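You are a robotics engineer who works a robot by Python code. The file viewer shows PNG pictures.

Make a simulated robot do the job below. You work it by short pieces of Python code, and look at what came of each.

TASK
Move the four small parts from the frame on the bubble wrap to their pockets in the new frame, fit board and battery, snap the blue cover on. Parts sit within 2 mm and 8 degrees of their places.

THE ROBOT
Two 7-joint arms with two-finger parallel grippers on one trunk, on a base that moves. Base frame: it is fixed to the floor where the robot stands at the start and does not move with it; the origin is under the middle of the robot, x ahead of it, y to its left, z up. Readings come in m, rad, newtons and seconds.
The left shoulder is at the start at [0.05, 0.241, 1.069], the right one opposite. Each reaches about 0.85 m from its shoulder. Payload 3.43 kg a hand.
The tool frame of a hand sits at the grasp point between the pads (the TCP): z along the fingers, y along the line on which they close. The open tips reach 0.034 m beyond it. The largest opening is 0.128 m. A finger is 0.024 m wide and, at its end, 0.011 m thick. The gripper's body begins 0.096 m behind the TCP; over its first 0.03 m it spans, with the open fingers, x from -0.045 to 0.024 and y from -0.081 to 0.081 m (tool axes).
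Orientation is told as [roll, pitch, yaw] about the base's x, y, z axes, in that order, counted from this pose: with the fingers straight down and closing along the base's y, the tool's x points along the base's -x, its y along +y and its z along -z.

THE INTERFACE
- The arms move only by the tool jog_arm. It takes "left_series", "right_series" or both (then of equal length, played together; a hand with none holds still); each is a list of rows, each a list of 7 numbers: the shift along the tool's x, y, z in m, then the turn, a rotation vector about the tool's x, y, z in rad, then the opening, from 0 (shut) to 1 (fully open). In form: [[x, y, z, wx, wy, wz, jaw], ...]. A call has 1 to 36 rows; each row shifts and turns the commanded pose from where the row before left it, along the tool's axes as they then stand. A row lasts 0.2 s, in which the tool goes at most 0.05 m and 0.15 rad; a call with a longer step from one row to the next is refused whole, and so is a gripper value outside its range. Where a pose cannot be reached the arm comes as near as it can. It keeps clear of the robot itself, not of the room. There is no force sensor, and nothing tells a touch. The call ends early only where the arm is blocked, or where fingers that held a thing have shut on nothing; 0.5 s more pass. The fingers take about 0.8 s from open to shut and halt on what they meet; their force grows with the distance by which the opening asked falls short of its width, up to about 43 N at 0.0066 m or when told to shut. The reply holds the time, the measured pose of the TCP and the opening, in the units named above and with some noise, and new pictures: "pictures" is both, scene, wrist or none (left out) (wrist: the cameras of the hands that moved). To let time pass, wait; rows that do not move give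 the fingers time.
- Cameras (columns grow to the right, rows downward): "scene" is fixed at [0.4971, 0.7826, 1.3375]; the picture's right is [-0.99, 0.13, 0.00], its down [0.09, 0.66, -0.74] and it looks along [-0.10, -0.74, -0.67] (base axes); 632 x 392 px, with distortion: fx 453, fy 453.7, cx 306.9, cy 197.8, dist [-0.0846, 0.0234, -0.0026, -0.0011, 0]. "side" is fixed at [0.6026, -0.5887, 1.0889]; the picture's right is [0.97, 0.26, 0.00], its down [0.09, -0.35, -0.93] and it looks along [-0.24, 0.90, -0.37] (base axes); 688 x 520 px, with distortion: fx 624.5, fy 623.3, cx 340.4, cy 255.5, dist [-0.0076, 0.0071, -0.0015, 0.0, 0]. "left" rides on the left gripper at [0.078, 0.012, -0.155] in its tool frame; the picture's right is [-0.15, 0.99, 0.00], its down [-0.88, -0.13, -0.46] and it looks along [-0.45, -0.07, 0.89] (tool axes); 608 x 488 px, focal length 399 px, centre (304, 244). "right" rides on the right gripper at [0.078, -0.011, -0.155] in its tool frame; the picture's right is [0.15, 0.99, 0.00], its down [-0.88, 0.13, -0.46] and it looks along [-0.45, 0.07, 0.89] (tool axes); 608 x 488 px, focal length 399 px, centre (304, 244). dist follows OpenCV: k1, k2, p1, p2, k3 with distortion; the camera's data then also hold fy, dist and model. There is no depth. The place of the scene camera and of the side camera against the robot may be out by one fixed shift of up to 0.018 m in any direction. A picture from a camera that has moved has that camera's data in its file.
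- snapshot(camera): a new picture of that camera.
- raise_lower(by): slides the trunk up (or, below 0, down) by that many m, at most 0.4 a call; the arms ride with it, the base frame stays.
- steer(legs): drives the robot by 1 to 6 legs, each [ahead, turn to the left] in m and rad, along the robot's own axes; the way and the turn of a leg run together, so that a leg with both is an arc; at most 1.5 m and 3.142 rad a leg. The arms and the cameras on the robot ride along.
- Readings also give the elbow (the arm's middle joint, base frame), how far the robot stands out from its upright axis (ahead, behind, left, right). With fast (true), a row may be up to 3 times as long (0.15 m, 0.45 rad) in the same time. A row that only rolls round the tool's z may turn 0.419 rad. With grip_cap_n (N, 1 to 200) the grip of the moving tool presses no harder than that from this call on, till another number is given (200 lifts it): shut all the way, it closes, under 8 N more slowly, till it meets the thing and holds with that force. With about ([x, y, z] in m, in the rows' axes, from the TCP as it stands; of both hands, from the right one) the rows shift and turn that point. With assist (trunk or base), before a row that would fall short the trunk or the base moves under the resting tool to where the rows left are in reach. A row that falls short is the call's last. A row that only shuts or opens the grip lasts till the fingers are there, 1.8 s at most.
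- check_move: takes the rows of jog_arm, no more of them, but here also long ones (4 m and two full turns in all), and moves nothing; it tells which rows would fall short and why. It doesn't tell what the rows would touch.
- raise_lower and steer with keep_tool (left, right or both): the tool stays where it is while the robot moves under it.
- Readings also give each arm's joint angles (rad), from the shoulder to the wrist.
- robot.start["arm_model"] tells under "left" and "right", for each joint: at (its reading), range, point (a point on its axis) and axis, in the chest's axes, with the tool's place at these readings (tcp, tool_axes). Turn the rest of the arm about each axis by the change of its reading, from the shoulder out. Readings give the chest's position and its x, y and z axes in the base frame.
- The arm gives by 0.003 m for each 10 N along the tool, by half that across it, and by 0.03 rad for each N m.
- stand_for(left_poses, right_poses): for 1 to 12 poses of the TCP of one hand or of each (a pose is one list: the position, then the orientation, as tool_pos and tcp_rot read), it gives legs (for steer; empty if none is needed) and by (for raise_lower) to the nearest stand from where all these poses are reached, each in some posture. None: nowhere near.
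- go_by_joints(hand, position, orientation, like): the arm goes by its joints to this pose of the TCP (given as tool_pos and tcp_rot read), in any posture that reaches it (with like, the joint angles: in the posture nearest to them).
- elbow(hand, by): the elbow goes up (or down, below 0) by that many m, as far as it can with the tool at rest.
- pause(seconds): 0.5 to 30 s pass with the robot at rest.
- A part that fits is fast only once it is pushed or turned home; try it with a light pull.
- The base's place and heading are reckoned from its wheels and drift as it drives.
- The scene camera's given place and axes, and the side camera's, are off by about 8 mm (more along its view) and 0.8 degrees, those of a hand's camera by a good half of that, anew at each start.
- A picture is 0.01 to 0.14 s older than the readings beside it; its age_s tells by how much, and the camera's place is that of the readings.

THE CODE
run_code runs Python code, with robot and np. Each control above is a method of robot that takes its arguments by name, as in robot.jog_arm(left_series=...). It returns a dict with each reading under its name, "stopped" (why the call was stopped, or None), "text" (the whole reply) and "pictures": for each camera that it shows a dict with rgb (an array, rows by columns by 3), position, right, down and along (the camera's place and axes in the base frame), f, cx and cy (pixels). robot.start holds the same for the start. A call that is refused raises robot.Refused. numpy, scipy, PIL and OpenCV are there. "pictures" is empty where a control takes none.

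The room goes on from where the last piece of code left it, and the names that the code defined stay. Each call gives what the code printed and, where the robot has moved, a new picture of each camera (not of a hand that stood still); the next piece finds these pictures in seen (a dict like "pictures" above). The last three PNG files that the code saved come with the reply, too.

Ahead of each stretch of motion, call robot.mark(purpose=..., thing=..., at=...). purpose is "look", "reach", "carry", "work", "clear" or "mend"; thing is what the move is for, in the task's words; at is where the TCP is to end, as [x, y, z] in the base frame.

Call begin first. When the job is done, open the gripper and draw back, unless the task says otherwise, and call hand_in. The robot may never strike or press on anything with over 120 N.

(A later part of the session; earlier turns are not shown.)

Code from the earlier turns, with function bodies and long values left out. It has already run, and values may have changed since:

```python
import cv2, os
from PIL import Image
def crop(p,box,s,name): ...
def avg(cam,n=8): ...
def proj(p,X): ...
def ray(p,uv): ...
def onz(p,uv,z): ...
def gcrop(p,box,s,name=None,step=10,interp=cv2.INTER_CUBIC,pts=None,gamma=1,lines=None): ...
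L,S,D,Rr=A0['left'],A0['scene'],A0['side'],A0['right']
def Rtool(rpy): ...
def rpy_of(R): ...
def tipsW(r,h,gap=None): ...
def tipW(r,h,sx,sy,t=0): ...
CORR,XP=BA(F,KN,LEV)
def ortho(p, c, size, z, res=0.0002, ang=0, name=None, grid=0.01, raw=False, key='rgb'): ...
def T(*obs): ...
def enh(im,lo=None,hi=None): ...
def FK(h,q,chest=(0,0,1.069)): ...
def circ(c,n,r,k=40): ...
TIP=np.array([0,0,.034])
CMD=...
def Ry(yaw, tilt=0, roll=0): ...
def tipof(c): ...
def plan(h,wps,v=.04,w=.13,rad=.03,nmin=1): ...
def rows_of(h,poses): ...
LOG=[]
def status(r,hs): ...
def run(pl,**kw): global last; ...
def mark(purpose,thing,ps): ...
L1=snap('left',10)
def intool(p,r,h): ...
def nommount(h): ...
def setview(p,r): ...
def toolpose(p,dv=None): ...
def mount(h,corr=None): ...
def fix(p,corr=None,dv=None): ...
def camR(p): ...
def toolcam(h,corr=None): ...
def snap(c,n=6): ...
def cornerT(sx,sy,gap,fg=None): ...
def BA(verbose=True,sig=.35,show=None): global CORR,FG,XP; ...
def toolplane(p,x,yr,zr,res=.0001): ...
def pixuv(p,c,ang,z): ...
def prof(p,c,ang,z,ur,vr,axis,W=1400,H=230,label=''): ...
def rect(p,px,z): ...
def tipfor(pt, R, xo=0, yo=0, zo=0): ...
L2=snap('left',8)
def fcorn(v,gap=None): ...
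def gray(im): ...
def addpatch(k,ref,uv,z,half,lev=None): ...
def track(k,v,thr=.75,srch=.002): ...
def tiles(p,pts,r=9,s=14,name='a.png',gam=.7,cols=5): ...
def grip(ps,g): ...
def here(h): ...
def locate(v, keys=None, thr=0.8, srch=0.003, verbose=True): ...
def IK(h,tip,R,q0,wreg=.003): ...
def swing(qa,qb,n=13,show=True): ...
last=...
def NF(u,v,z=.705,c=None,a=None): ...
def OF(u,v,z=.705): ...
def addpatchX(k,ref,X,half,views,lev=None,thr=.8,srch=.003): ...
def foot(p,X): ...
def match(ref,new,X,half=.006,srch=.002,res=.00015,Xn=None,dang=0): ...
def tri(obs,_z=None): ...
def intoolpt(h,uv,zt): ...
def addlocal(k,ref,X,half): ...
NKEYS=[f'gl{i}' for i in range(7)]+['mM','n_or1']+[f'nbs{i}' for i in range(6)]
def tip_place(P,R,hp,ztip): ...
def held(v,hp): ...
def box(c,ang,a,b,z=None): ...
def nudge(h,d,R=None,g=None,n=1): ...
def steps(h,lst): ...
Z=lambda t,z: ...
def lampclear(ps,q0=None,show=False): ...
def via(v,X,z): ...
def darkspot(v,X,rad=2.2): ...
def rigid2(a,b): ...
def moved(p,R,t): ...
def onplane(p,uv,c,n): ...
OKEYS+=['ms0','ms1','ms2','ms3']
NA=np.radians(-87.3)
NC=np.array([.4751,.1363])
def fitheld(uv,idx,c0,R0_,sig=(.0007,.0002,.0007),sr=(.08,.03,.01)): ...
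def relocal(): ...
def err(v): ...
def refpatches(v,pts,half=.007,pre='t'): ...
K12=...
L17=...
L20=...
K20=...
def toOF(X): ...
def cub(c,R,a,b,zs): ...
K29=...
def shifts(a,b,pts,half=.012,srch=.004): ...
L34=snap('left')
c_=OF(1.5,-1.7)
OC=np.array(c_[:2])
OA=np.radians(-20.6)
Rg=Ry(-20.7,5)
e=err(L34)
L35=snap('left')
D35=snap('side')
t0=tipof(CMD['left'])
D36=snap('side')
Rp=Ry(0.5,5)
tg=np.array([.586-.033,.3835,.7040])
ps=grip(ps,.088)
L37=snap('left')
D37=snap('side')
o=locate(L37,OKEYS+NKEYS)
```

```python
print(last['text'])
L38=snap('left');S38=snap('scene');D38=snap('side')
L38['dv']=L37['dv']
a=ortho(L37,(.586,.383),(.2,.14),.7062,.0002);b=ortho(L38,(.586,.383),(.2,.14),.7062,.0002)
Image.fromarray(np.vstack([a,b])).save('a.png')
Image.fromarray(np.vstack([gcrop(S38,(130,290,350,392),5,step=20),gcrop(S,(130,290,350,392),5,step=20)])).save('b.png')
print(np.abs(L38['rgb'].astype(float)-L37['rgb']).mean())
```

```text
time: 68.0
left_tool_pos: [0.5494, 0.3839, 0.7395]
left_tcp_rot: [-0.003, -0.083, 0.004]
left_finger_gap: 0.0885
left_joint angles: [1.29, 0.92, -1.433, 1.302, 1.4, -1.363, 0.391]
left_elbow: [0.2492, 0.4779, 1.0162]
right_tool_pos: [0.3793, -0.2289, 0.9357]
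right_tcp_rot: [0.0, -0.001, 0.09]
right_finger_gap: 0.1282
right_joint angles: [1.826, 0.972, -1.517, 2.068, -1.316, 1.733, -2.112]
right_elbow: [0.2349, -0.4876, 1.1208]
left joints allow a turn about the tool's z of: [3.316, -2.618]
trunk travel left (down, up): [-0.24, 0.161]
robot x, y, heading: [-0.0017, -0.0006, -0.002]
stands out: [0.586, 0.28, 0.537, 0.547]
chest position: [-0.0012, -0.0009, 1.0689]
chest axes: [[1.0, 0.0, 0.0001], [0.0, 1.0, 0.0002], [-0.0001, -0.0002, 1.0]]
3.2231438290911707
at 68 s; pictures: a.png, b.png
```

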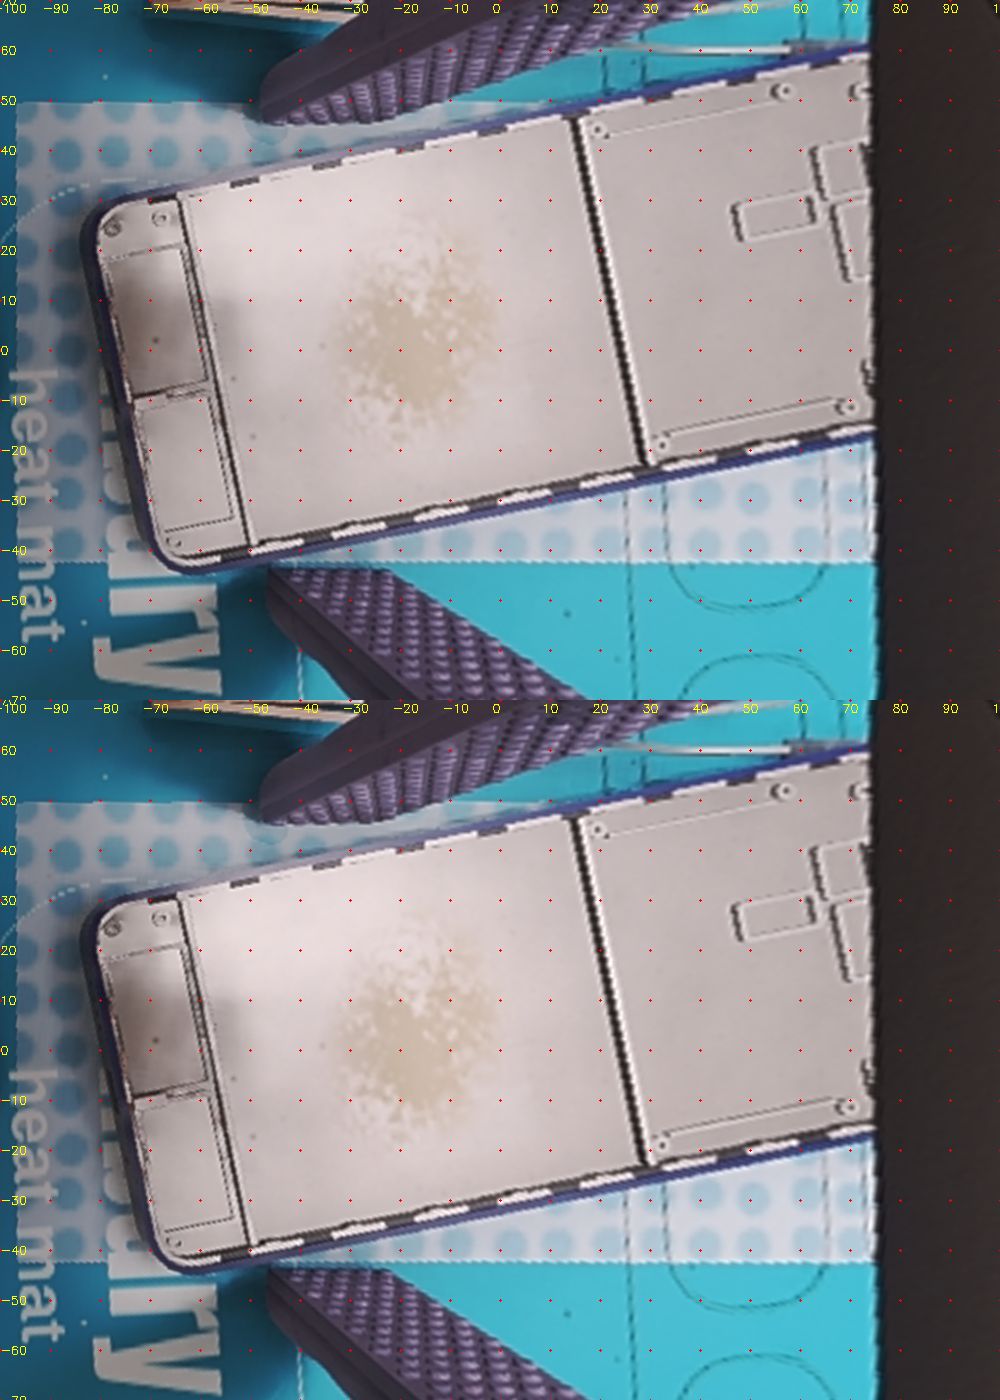

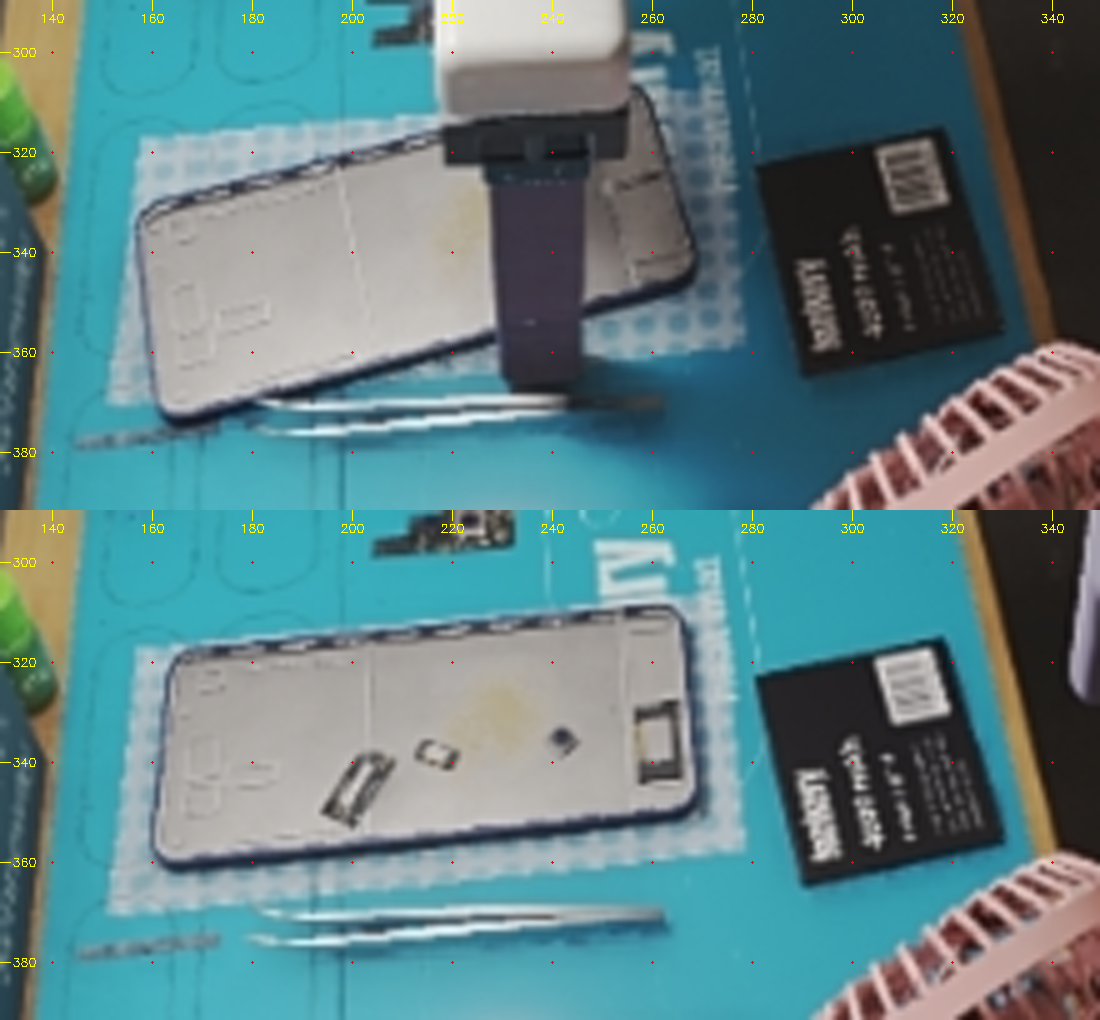

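```python
print([(r['time'],r['robot x, y, heading'] if 'robot x, y, heading' in r else None) for r,_ in LOG[-12:]])
pts=[XP[k] for k in('bd1','bd2','bd3')]; print(np.round(pts,4))
shifts(S,S38,pts);shifts(D,D38,pts)
a=ortho(L37,(.575,.275),(.12,.12),.7031,.0002);b=ortho(L2,(.575,.275),(.12,.12),.7031,.0002)
Image.fromarray(np.hstack([a,b])).save('a.png')
a=ortho(L17,(.585,.282),(.07,.07),.7031,.00012);b=ortho(L1,(.585,.282),(.07,.07),.7031,.00012)
Image.fromarray(np.hstack([a,b])).save('b.png')
Image.fromarray(np.hstack([gcrop(D,(480,0,580,100),5),gcrop(D38,(480,0,580,100),5)])).save('c.png')
```

```text
[(45.4, [-0.0017, -0.0006, -0.002]), (46.2, [-0.0017, -0.0006, -0.002]), (46.9, [-0.0017, -0.0006, -0.002]), (50.6, [-0.0017, -0.0006, -0.002]), (51.3, [-0.0017, -0.0006, -0.002]), (51.8, [-0.0017, -0.0006, -0.002]), (52.6, [-0.0017, -0.0006, -0.002]), (53.9, [-0.0017, -0.0006, -0.002]), (56.9, [-0.0017, -0.0006, -0.002]), (59.6, [-0.0017, -0.0006, -0.002]), (60.9, [-0.0017, -0.0006, -0.002]), (68.0, [-0.0017, -0.0006, -0.002])]
[[0.5749 0.3008 0.7046]
 [0.5893 0.2807 0.7033]
 [0.5617 0.3065 0.7029]]
[nan nan] 0.0 | [nan nan] 0.0 | [nan nan] 0.0 | 
[ 0.06 -0.01] 0.99 | [-0.    0.21] 0.99 | [0.08 0.01] 0.82 |
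at 68 s; pictures: a.png, b.png, c.png
```

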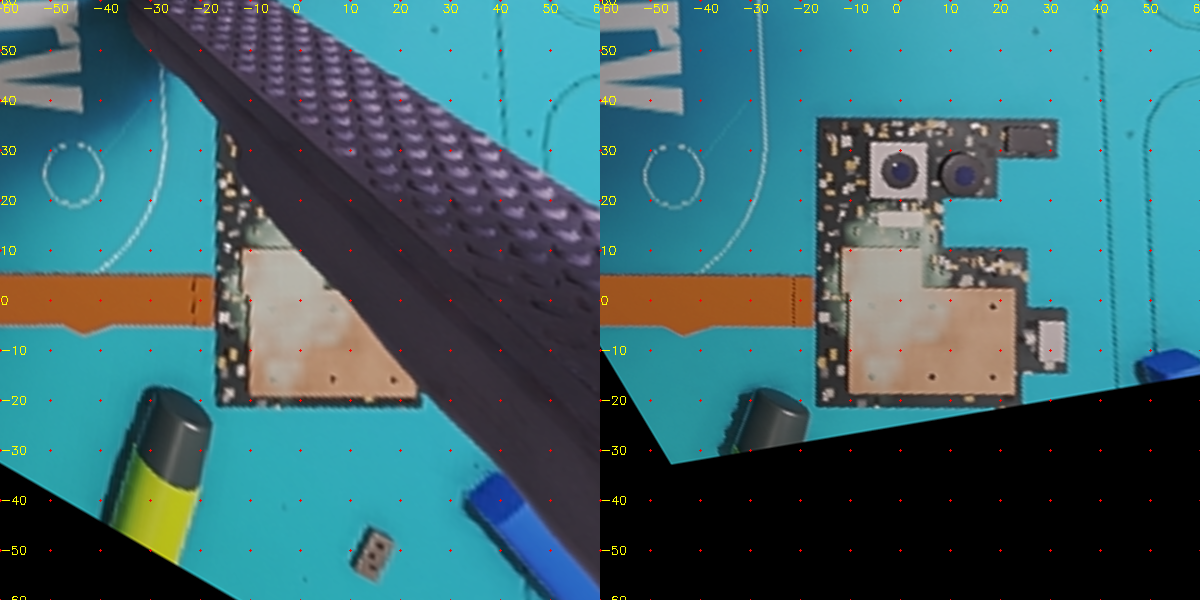

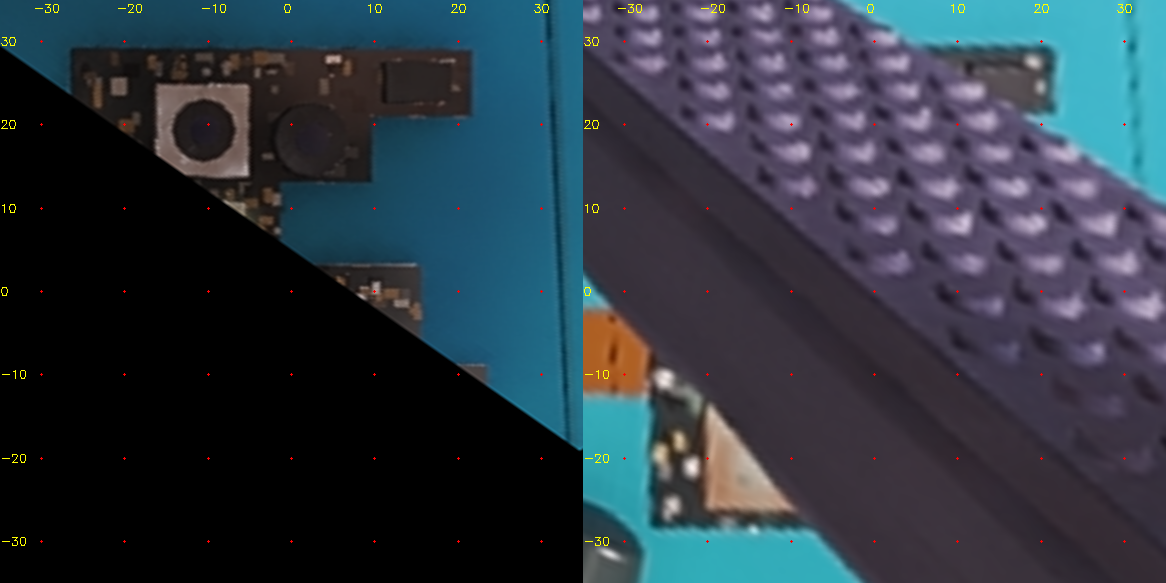

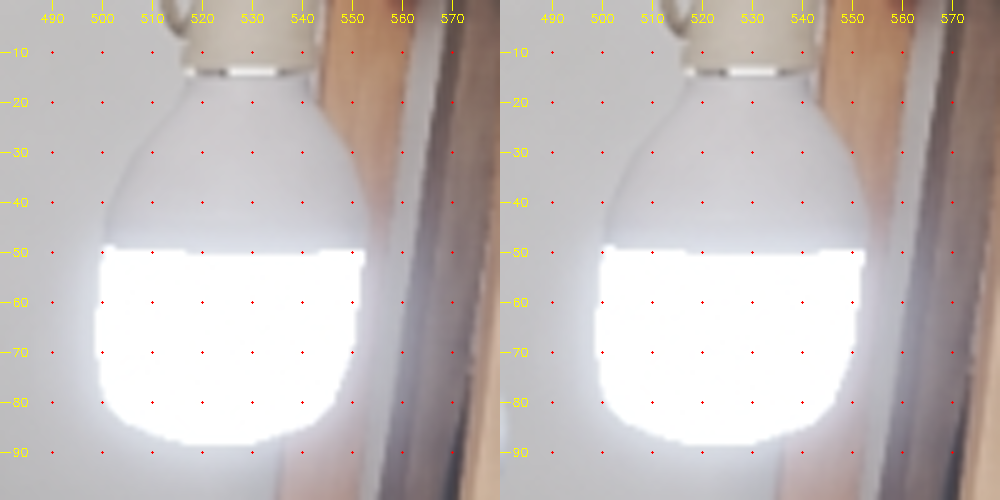

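```python
t0=tipof(CMD['left']); BC=np.array([.5787,.2822]); Rb=Ry(0,0)
tg=np.r_[BC+[.0008,0],.7045]
ps=plan('left',[(Z(t0,.727),None,None),(np.array([.560,.335,.732]),Ry(0,3),.078),(Z(tg,.724),Rb,.068),(Z(tg,.709),Rb,.068)],v=.03,rad=.012)+steps('left',[(tg,Rb,.068)])
lc=lampclear(ps,show=True); print(len(ps),lc)
for p,R,g in ps: print(np.round(p+R@TIP,4),round(g,3))
if lc.min()>=12:
    mark('reach','board',ps); run({'left':ps})
    L39=snap('left');D39=snap('side');S39=snap('scene')
    o=locate(L39,OKEYS+NKEYS); print([x[0] for x in o]); print(np.round(fcorn(L39),4))
    gcrop(L39,(150,100,450,350),4,'a.png',step=20)
```

```text
q end [ 1.33  0.62 -1.45  1.11  1.41 -1.47  0.49] err 0.0 wrist [0.58  0.282 0.975]
8 [24. 14.  6. 15. 30. 37. 37. 37.]
[0.553  0.3835 0.7141] 0.088
[0.5544 0.3737 0.7279] 0.086
[0.5584 0.3464 0.7308] 0.08
[0.5656 0.3199 0.7297] 0.075
[0.5751 0.2941 0.7258] 0.07
[0.5795 0.2822 0.7166] 0.068
[0.5795 0.2822 0.709 ] 0.068
[0.5795 0.2822 0.7045] 0.068
at 68 s; pictures: none, as the robot has not moved
```

```python
ps=plan('left',[(Z(t0,.726),None,None),(np.array([.553,.335,.730]),Ry(0,5.5),.078),(Z(tg,.723),Rb,.068),(Z(tg,.709),Rb,.068)],v=.03,rad=.012)+steps('left',[(tg,Rb,.068)])
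lc=lampclear(ps,show=True); print(len(ps),lc)
if lc.min()>=12:
    mark('reach','board',ps); run({'left':ps})
    L39=snap('left');D39=snap('side');S39=snap('scene')
    o=locate(L39,OKEYS+NKEYS); print([x[0] for x in o]); print(np.round(fcorn(L39),4))
    gcrop(L39,(150,100,450,350),4,'a.png',step=20)
```

```text
q end [ 1.33  0.62 -1.45  1.11  1.41 -1.47  0.49] err 0.0 wrist [0.58  0.282 0.975]
8 [24. 18. 20. 24. 32. 37. 37. 37.]
left t 70.4 tip cmd [0.5795 0.2822 0.7045] read-cmd mm [-0.9 -1.4  0.5] rot err deg [ 0.   -0.17  0.  ] gap 0.0676 stopped None
n 6 rms px 0.14 dv [ 0.04  0.45  0.04 -0.11 -0.43  1.17] tip [0.57818 0.28163 0.70443] tip-cmd [-1.32 -0.57 -0.07] rot-cmd [-0.04 -0.1   0.1 ]
['mt2', 'mt3', 'bd1', 'bd2', 'bd3', 'ms1']
[[0.59   0.2472 0.7045]
 [0.5899 0.3161 0.7045]
 [0.5665 0.2471 0.7045]
 [0.5664 0.3161 0.7044]]
at 70 s; pictures: scene, left, side, a.png
```

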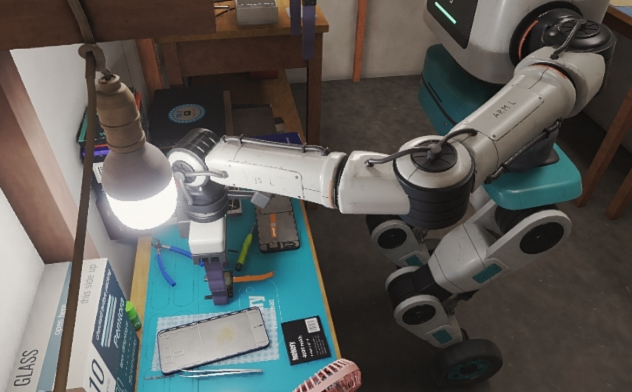

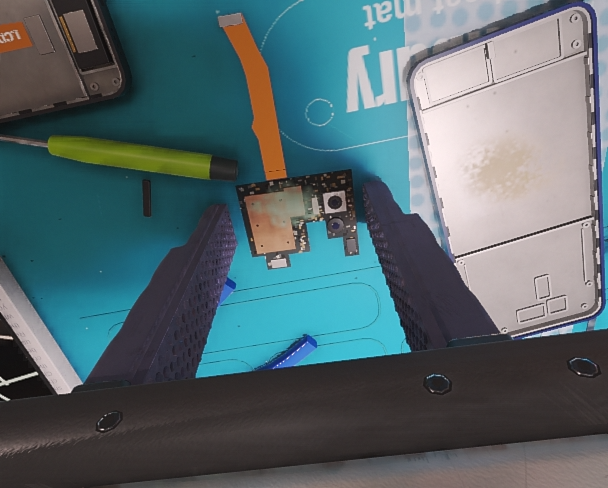

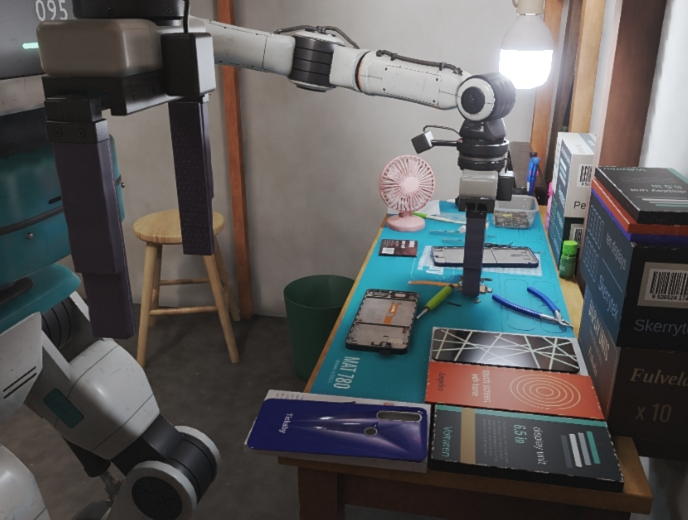

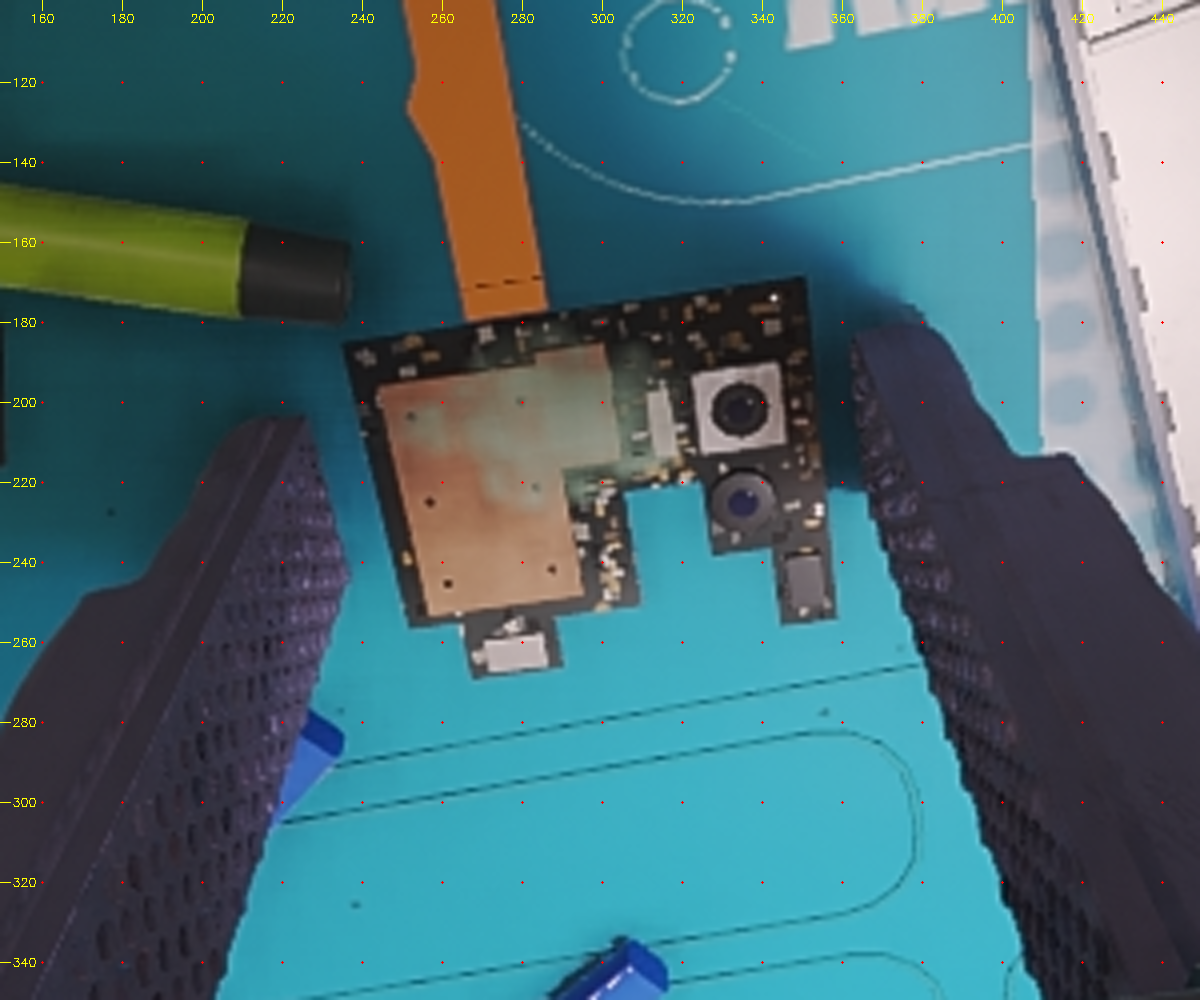

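```python
bpx=np.array([(235.3,185),(350.8,168.7),(358.8,254),(344.7,255.7),(342.5,236.2),(327.7,238),(325.3,219.7),(305.5,222.3),(309.3,250.3),(288.2,252.8),(290.3,266.2),(267.7,269.2),(265.2,255),(252,256.8)])
BO=onz(fix(L39),bpx,.7029); print(np.round(BO[:,:2]*1e3,1))
K39=refpatches(L39,[onz(fix(L39),np.array(u,float),z) for u,z in [((319,111),.7017),((365,95),.7017),((375,65),.7017),((380,18),.7017),((385,290),.7017),((147,212),.7025),((147,184),.7025),((440,12),.7017),((577,18),.7062),((423,72),.7062),((555,300),.7062),((582,232),.7062),((95,90),.706),((15,35),.7047)]],pre='k39_')
ps=nudge('left',(0.3,.6,-1.9),g=.064,n=2); ps=grip(ps,0)
mark('reach','board',ps); run({'left':ps},grip_cap_n=5)
L40=snap('left');D40=snap('side')
o=locate(L40,K39); print(np.round(fcorn(L40),4))
shifts(L39,L40,[XP[k] for k in('bd1','bd2','bd3')],half=.006)
gcrop(L40,(150,100,450,350),4,'a.png',step=20)
```

```text
[[558.2 253.7]
 [558.7 311.2]
 [606.6 310.9]
 [606.4 303.2]
 [594.5 303.3]
 [594.4 295.4]
 [583.7 295.5]
 [583.6 285.1]
 [600.2 284.7]
 [600.  273.2]
 [608.4 272.9]
 [608.4 260.3]
 [599.4 260.7]
 [599.4 253.4]]
left t 72.1 tip cmd [0.5798 0.2828 0.7026] read-cmd mm [-1.   0.5 -0.1] rot err deg [ 0.   -0.17  0.  ] gap 0.0577 stopped None
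n 11 rms px 0.09 dv [-0.14 -0.15  0.24  0.41 -0.    1.6 ] tip [0.57845 0.28305 0.70263] tip-cmd [-1.35  0.25  0.03] rot-cmd [-0.03 -0.07  0.11]
[[0.5903 0.2536 0.7027]
 [0.5902 0.3126 0.7027]
 [0.5667 0.2535 0.7027]
 [0.5666 0.3125 0.7026]]
[-0.14  0.88] 0.98 | [0.   1.03] 0.98 | [-0.2   0.88] 0.92 |
at 72 s; pictures: scene, left, side, a.png
```

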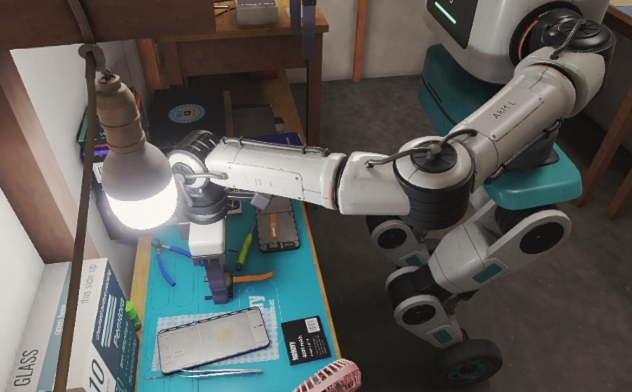

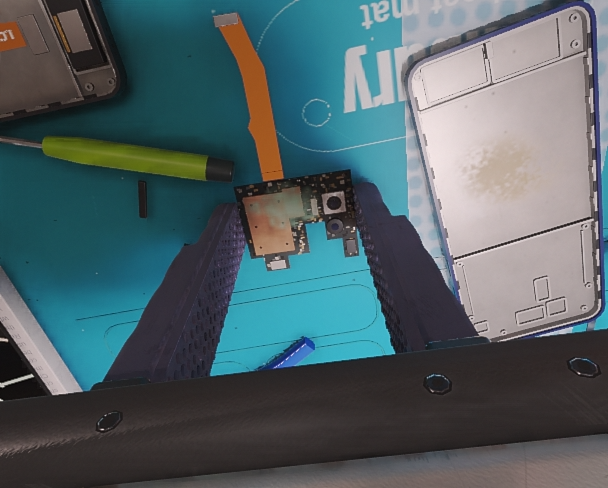

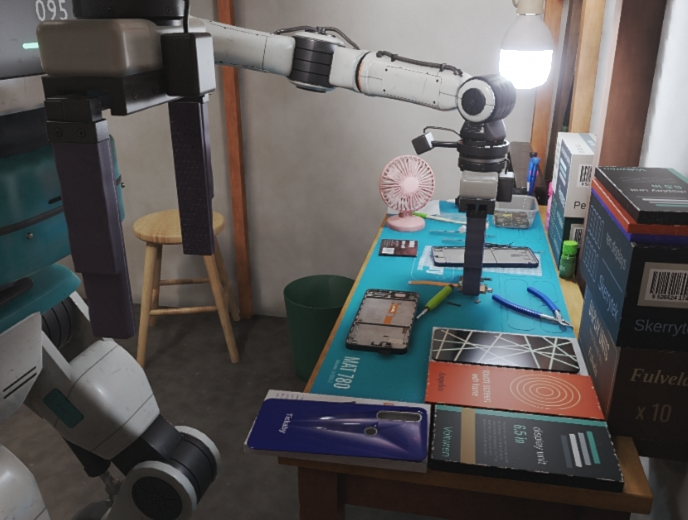

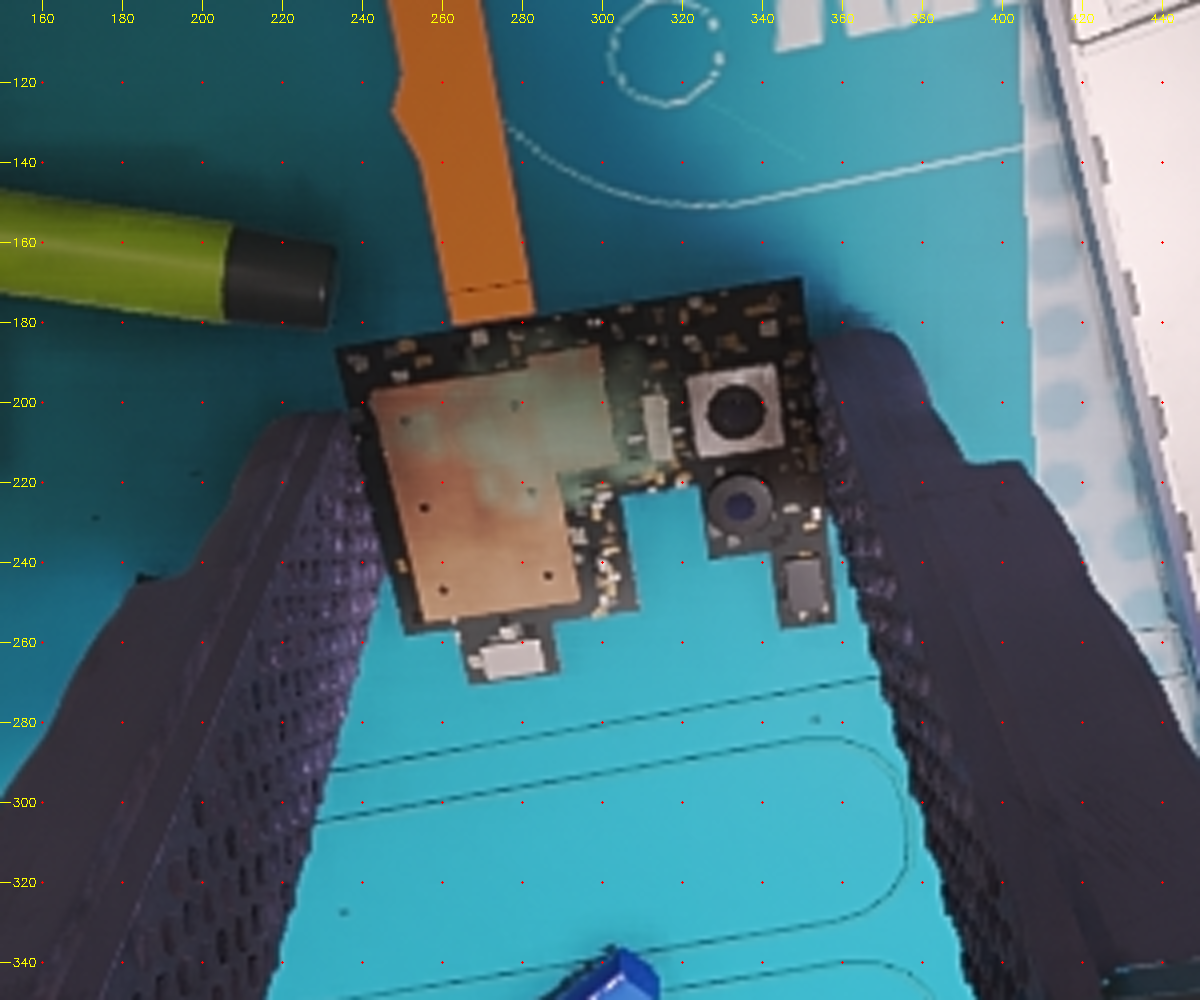

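```python
bpx40=np.array([(233.3,186.3),(350,169),(358.5,255.2),(344.3,256.8),(342.2,237.3),(327,239.2),(324.3,221),(304.5,223.6),(308.7,251.8),(287.3,254.3),(289.7,267.8),(266.7,270.7),(264.2,256.8),(251,258.3)])
BO40=onz(fix(L40),bpx40,.7029); tp,tR=toolpose(L40); BT=(BO40-tp)@tR; print(np.round(BT*1e3,1))
t0=tipof(CMD['left'])
ps=plan('left',[(t0+[0,0,.014],None,None),(t0+[-.003,-.005,.026],None,None)],v=.016,rad=.008)
print(len(ps),lampclear(ps))
mark('carry','board',ps); run({'left':ps})
L41=snap('left')
gcrop(L41,(150,100,450,350),4,'a.png',step=20,lines=[bpx40])
```

```text
[[ 20.  -28.6  33.7]
 [ 19.9  29.   33.7]
 [-28.1  28.8  33.7]
 [-27.9  21.2  33.7]
 [-16.1  21.3  33.7]
 [-16.   13.3  33.7]
 [ -5.4  13.2  33.7]
 [ -5.2   3.   33.7]
 [-21.9   2.7  33.7]
 [-21.7  -8.9  33.8]
 [-30.1  -9.   33.8]
 [-30.  -21.8  33.8]
 [-21.2 -21.4  33.8]
 [-21.1 -28.6  33.8]]
4 [36. 37. 40. 42.]
left t 73.3 tip cmd [0.5768 0.2778 0.7286] read-cmd mm [-0.7 -0.2  1.2] rot err deg [ 0.   -0.17  0.  ] gap 0.0578 stopped None
at 73 s; pictures: scene, left, side, a.png
```

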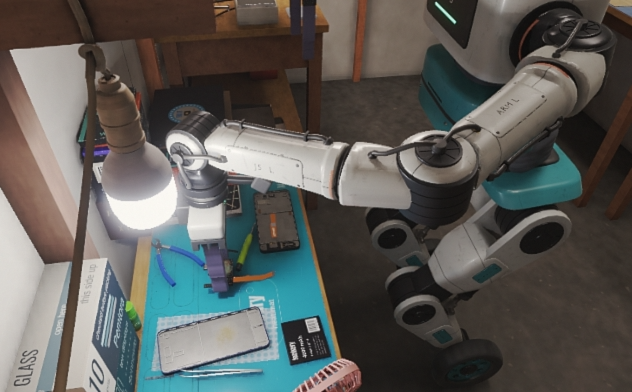

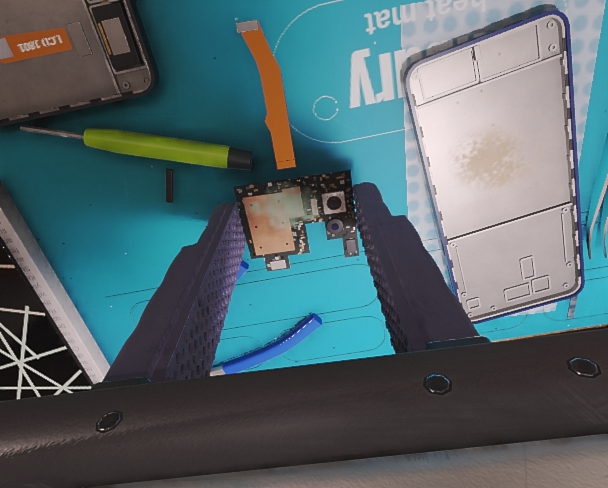

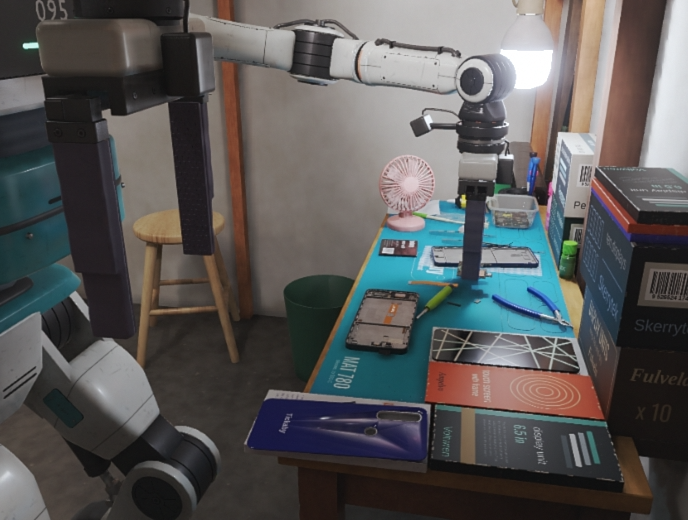

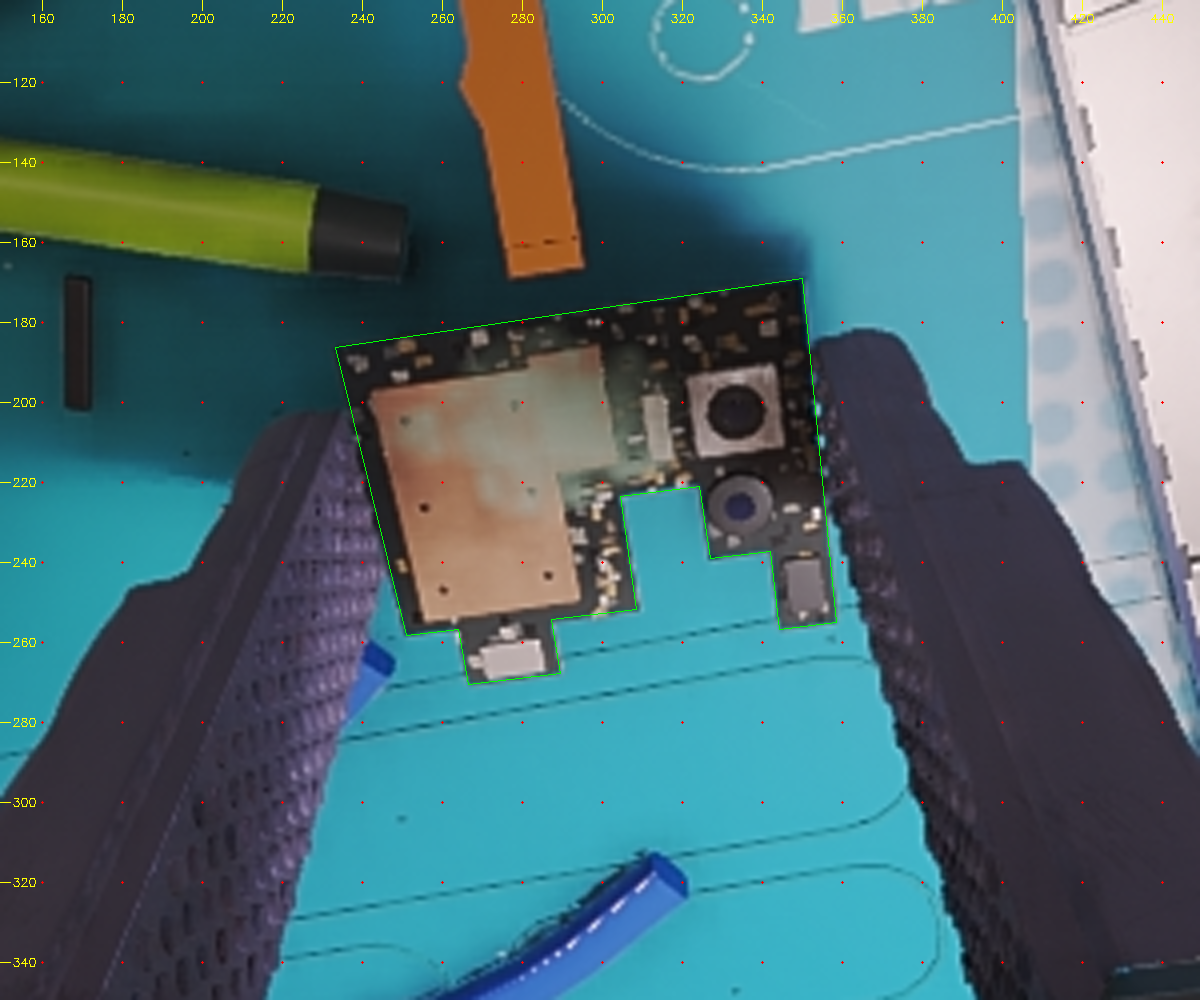

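```python
hb=(BT[0]+BT[1])/2; hb[1]=.00013
Rn=Ry(-87.3,0); Pb=NF(20.2,-.15); tg=tip_place(Pb,Rn,hb,.7130)
t0=tipof(CMD['left'])
ps=plan('left',[(Z((t0+tg)/2,.742),Ry(-45),None),(Z(tg,.728),Rn,None),(Z(tg,.717),Rn,None)],v=.035,w=.14,rad=.012)+steps('left',[(tg,Rn)])
lc=lampclear(ps,show=True); print(len(ps),lc)
mark('carry','board',ps); run({'left':ps})
L42=snap('left');D42=snap('side');S42=snap('scene')
o=locate(L42,list(dict.fromkeys(NKEYS+['n_white','n_lcd']+K12+K20+K29))); print([x[0] for x in o]); print(np.round(fcorn(L42),4))
toNF=lambda X:np.stack([(np.cos(NA)*(X[...,0]-NC[0])+np.sin(NA)*(X[...,1]-NC[1]))*1e3,(-np.sin(NA)*(X[...,0]-NC[0])+np.cos(NA)*(X[...,1]-NC[1]))*1e3,X[...,2]*1e3],-1)
print(np.round(toNF(np.array([held(L42,b) for b in BT])),1))
gcrop(L42,(150,60,450,350),4,'a.png',step=20,lines=[bpx40])
```

```text
q end [ 1.35  0.45 -1.55  1.58  1.38 -1.5  -0.39] err 0.0 wrist [0.477 0.096 0.983]
15 [ 48.  61.  76.  90. 101. 112. 125. 143. 154. 161. 169. 179. 183. 183. 184.]
left t 76.6 tip cmd [0.4767 0.0961 0.713 ] read-cmd mm [-2.8 -0.5  1.9] rot err deg [-0.23  0.1  -0.02] gap 0.0578 stopped None
n 15 rms px 0.55 dv [ 0.82  0.25 -0.83 -0.26  2.3  -1.48] tip [0.47499 0.09561 0.71333] tip-cmd [-1.73 -0.54  0.33] rot-cmd [-0.18  0.19 -0.16]
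['gl0', 'gl1', 'gl2', 'gl3', 'gl4', 'gl5', 'gl6', 'mM', 'n_or1', 'n_white', 'n_lcd', 'k12_0', 'k20_3', 'k20_4', 'k29_3']
[[0.446  0.0825 0.7135]
 [0.505  0.0852 0.7133]
 [0.4449 0.106  0.7134]
 [0.504  0.1087 0.7132]]
[[ 20.5 -30.6 713.7]
 [ 20.8  27.1 713.5]
 [ 68.8  26.7 713.6]
 [ 68.6  19.1 713.6]
 [ 56.8  19.3 713.6]
 [ 56.6  11.2 713.6]
 [ 46.   11.2 713.6]
 [ 45.9   0.9 713.6]
 [ 62.6   0.6 713.6]
 [ 62.3 -11.  713.7]
 [ 70.7 -11.1 713.7]
 [ 70.6 -23.9 713.7]
 [ 61.8 -23.5 713.7]
 [ 61.6 -30.7 713.7]]
at 77 s; pictures: scene, left, side, a.png
```

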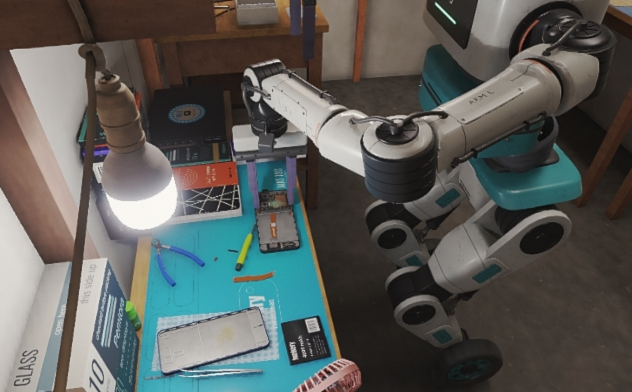

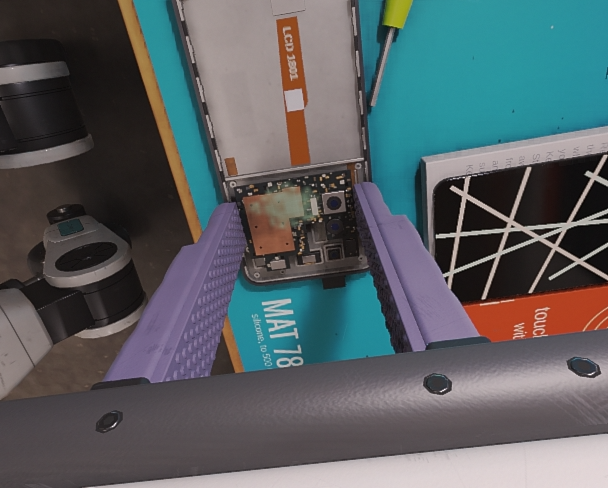

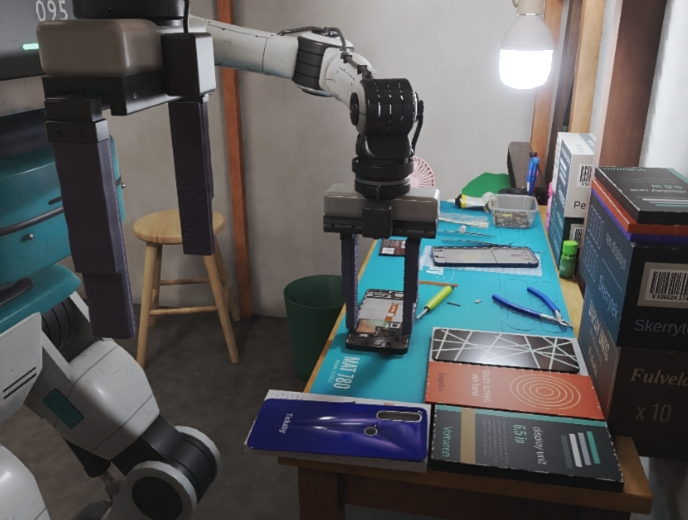

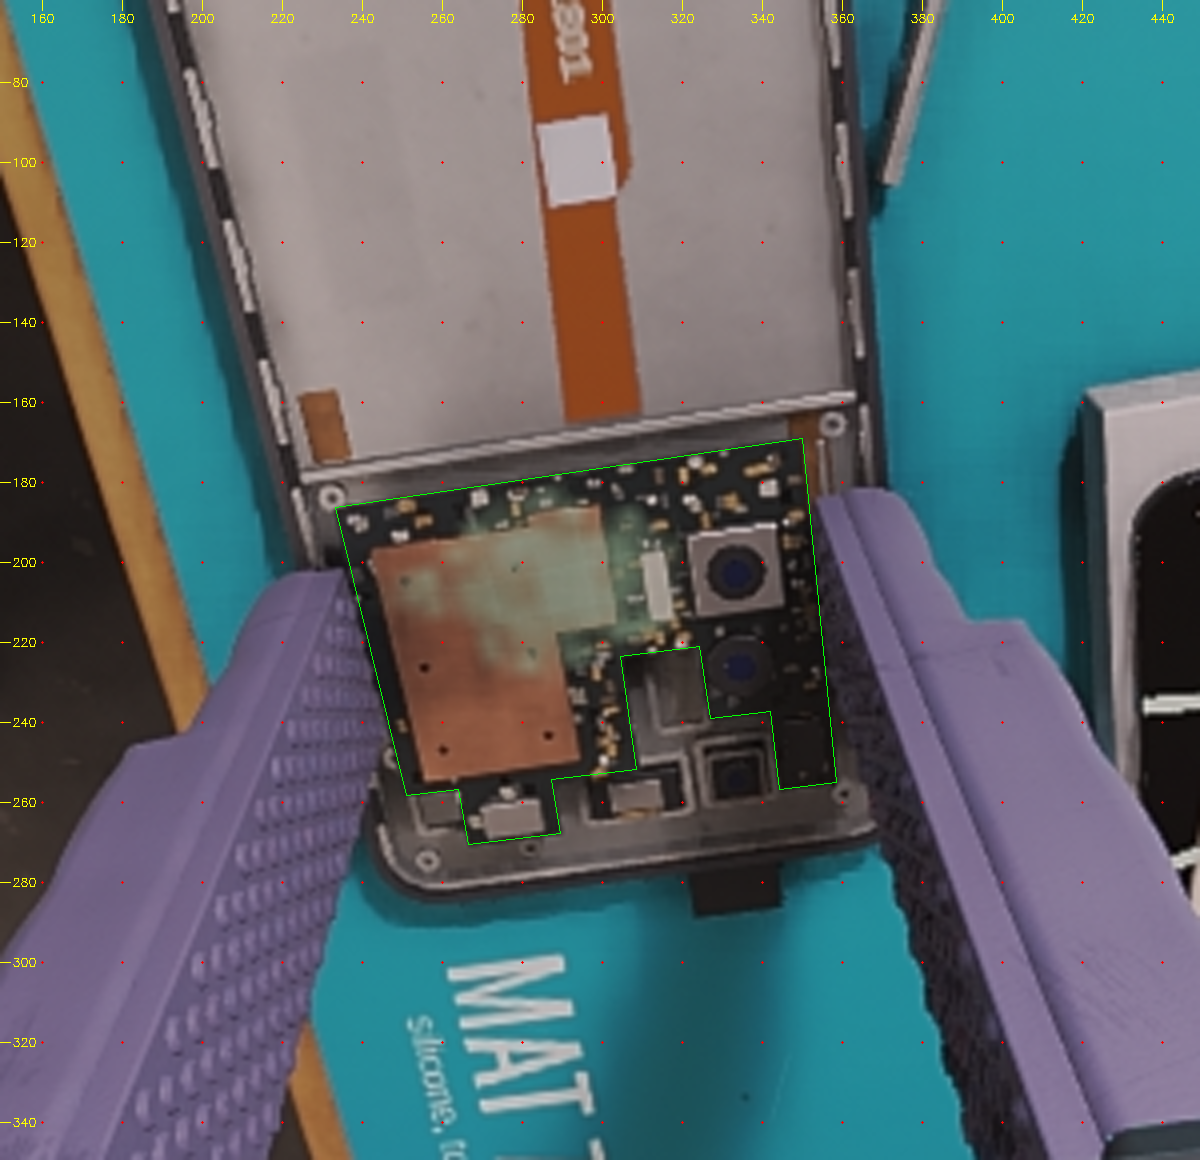

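```python
for k,X,m in o: print(k,np.round(proj(fix(L42),X)-m,2),end='; ')
good=[k for k,X,m in o if np.linalg.norm(proj(fix(L42),X)-m)<.6]
o=locate(L42,good)
BN=toNF(np.array([held(L42,b) for b in BT])); print(np.round(BN[[0,1,2,13]],2))
def oN(v,u0,v0,size,z,res=.0001,polys=(),grid=.005):
    im=ortho(v,NF(u0,v0)[:2],size,z,res,ang=NA,grid=grid); h,w=im.shape[:2]
    for P in polys: cv2.polylines(im,[np.round(np.c_[w/2+(P[:,0]-u0)*1e-3/res,h/2-(P[:,1]-v0)*1e-3/res]).astype(np.int32)],True,(0,255,0),1)
    return im
Image.fromarray(oN(L42,45,0,(.09,.09),.7058,.00008,[BN])).save('a.png')
Image.fromarray(oN(L20,45,0,(.09,.09),.7058,.00008,[BN+[-.4,1.6,0]])).save('b.png')
```

```text
gl0 [ 0.1 -0.1]; gl1 [ 0.03 -0.04]; gl2 [-0.18  0.14]; gl3 [-0.05  0.03]; gl4 [-0.08 -0.02]; gl5 [-0.02 -0.01]; gl6 [-0.08  0.03]; mM [0.06 0.29]; n_or1 [-0.2  -2.82]; n_white [ 0.07 -0.02]; n_lcd [-0.15 -0.16]; k12_0 [-0.06 -0.04]; k20_3 [0.45 0.48]; k20_4 [0.54 0.43]; k29_3 [ 0.   -0.22]; n 12 rms px 0.1 dv [ 0.78  0.28 -0.83 -0.41  1.98 -1.45] tip [0.47496 0.09564 0.71333] tip-cmd [-1.75 -0.51  0.33] rot-cmd [-0.18  0.18 -0.15]
[[ 20.5  -30.63 713.64]
 [ 20.76  27.05 713.49]
 [ 68.79  26.71 713.59]
 [ 61.59 -30.73 713.72]]
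at 77 s; pictures: a.png, b.png
```

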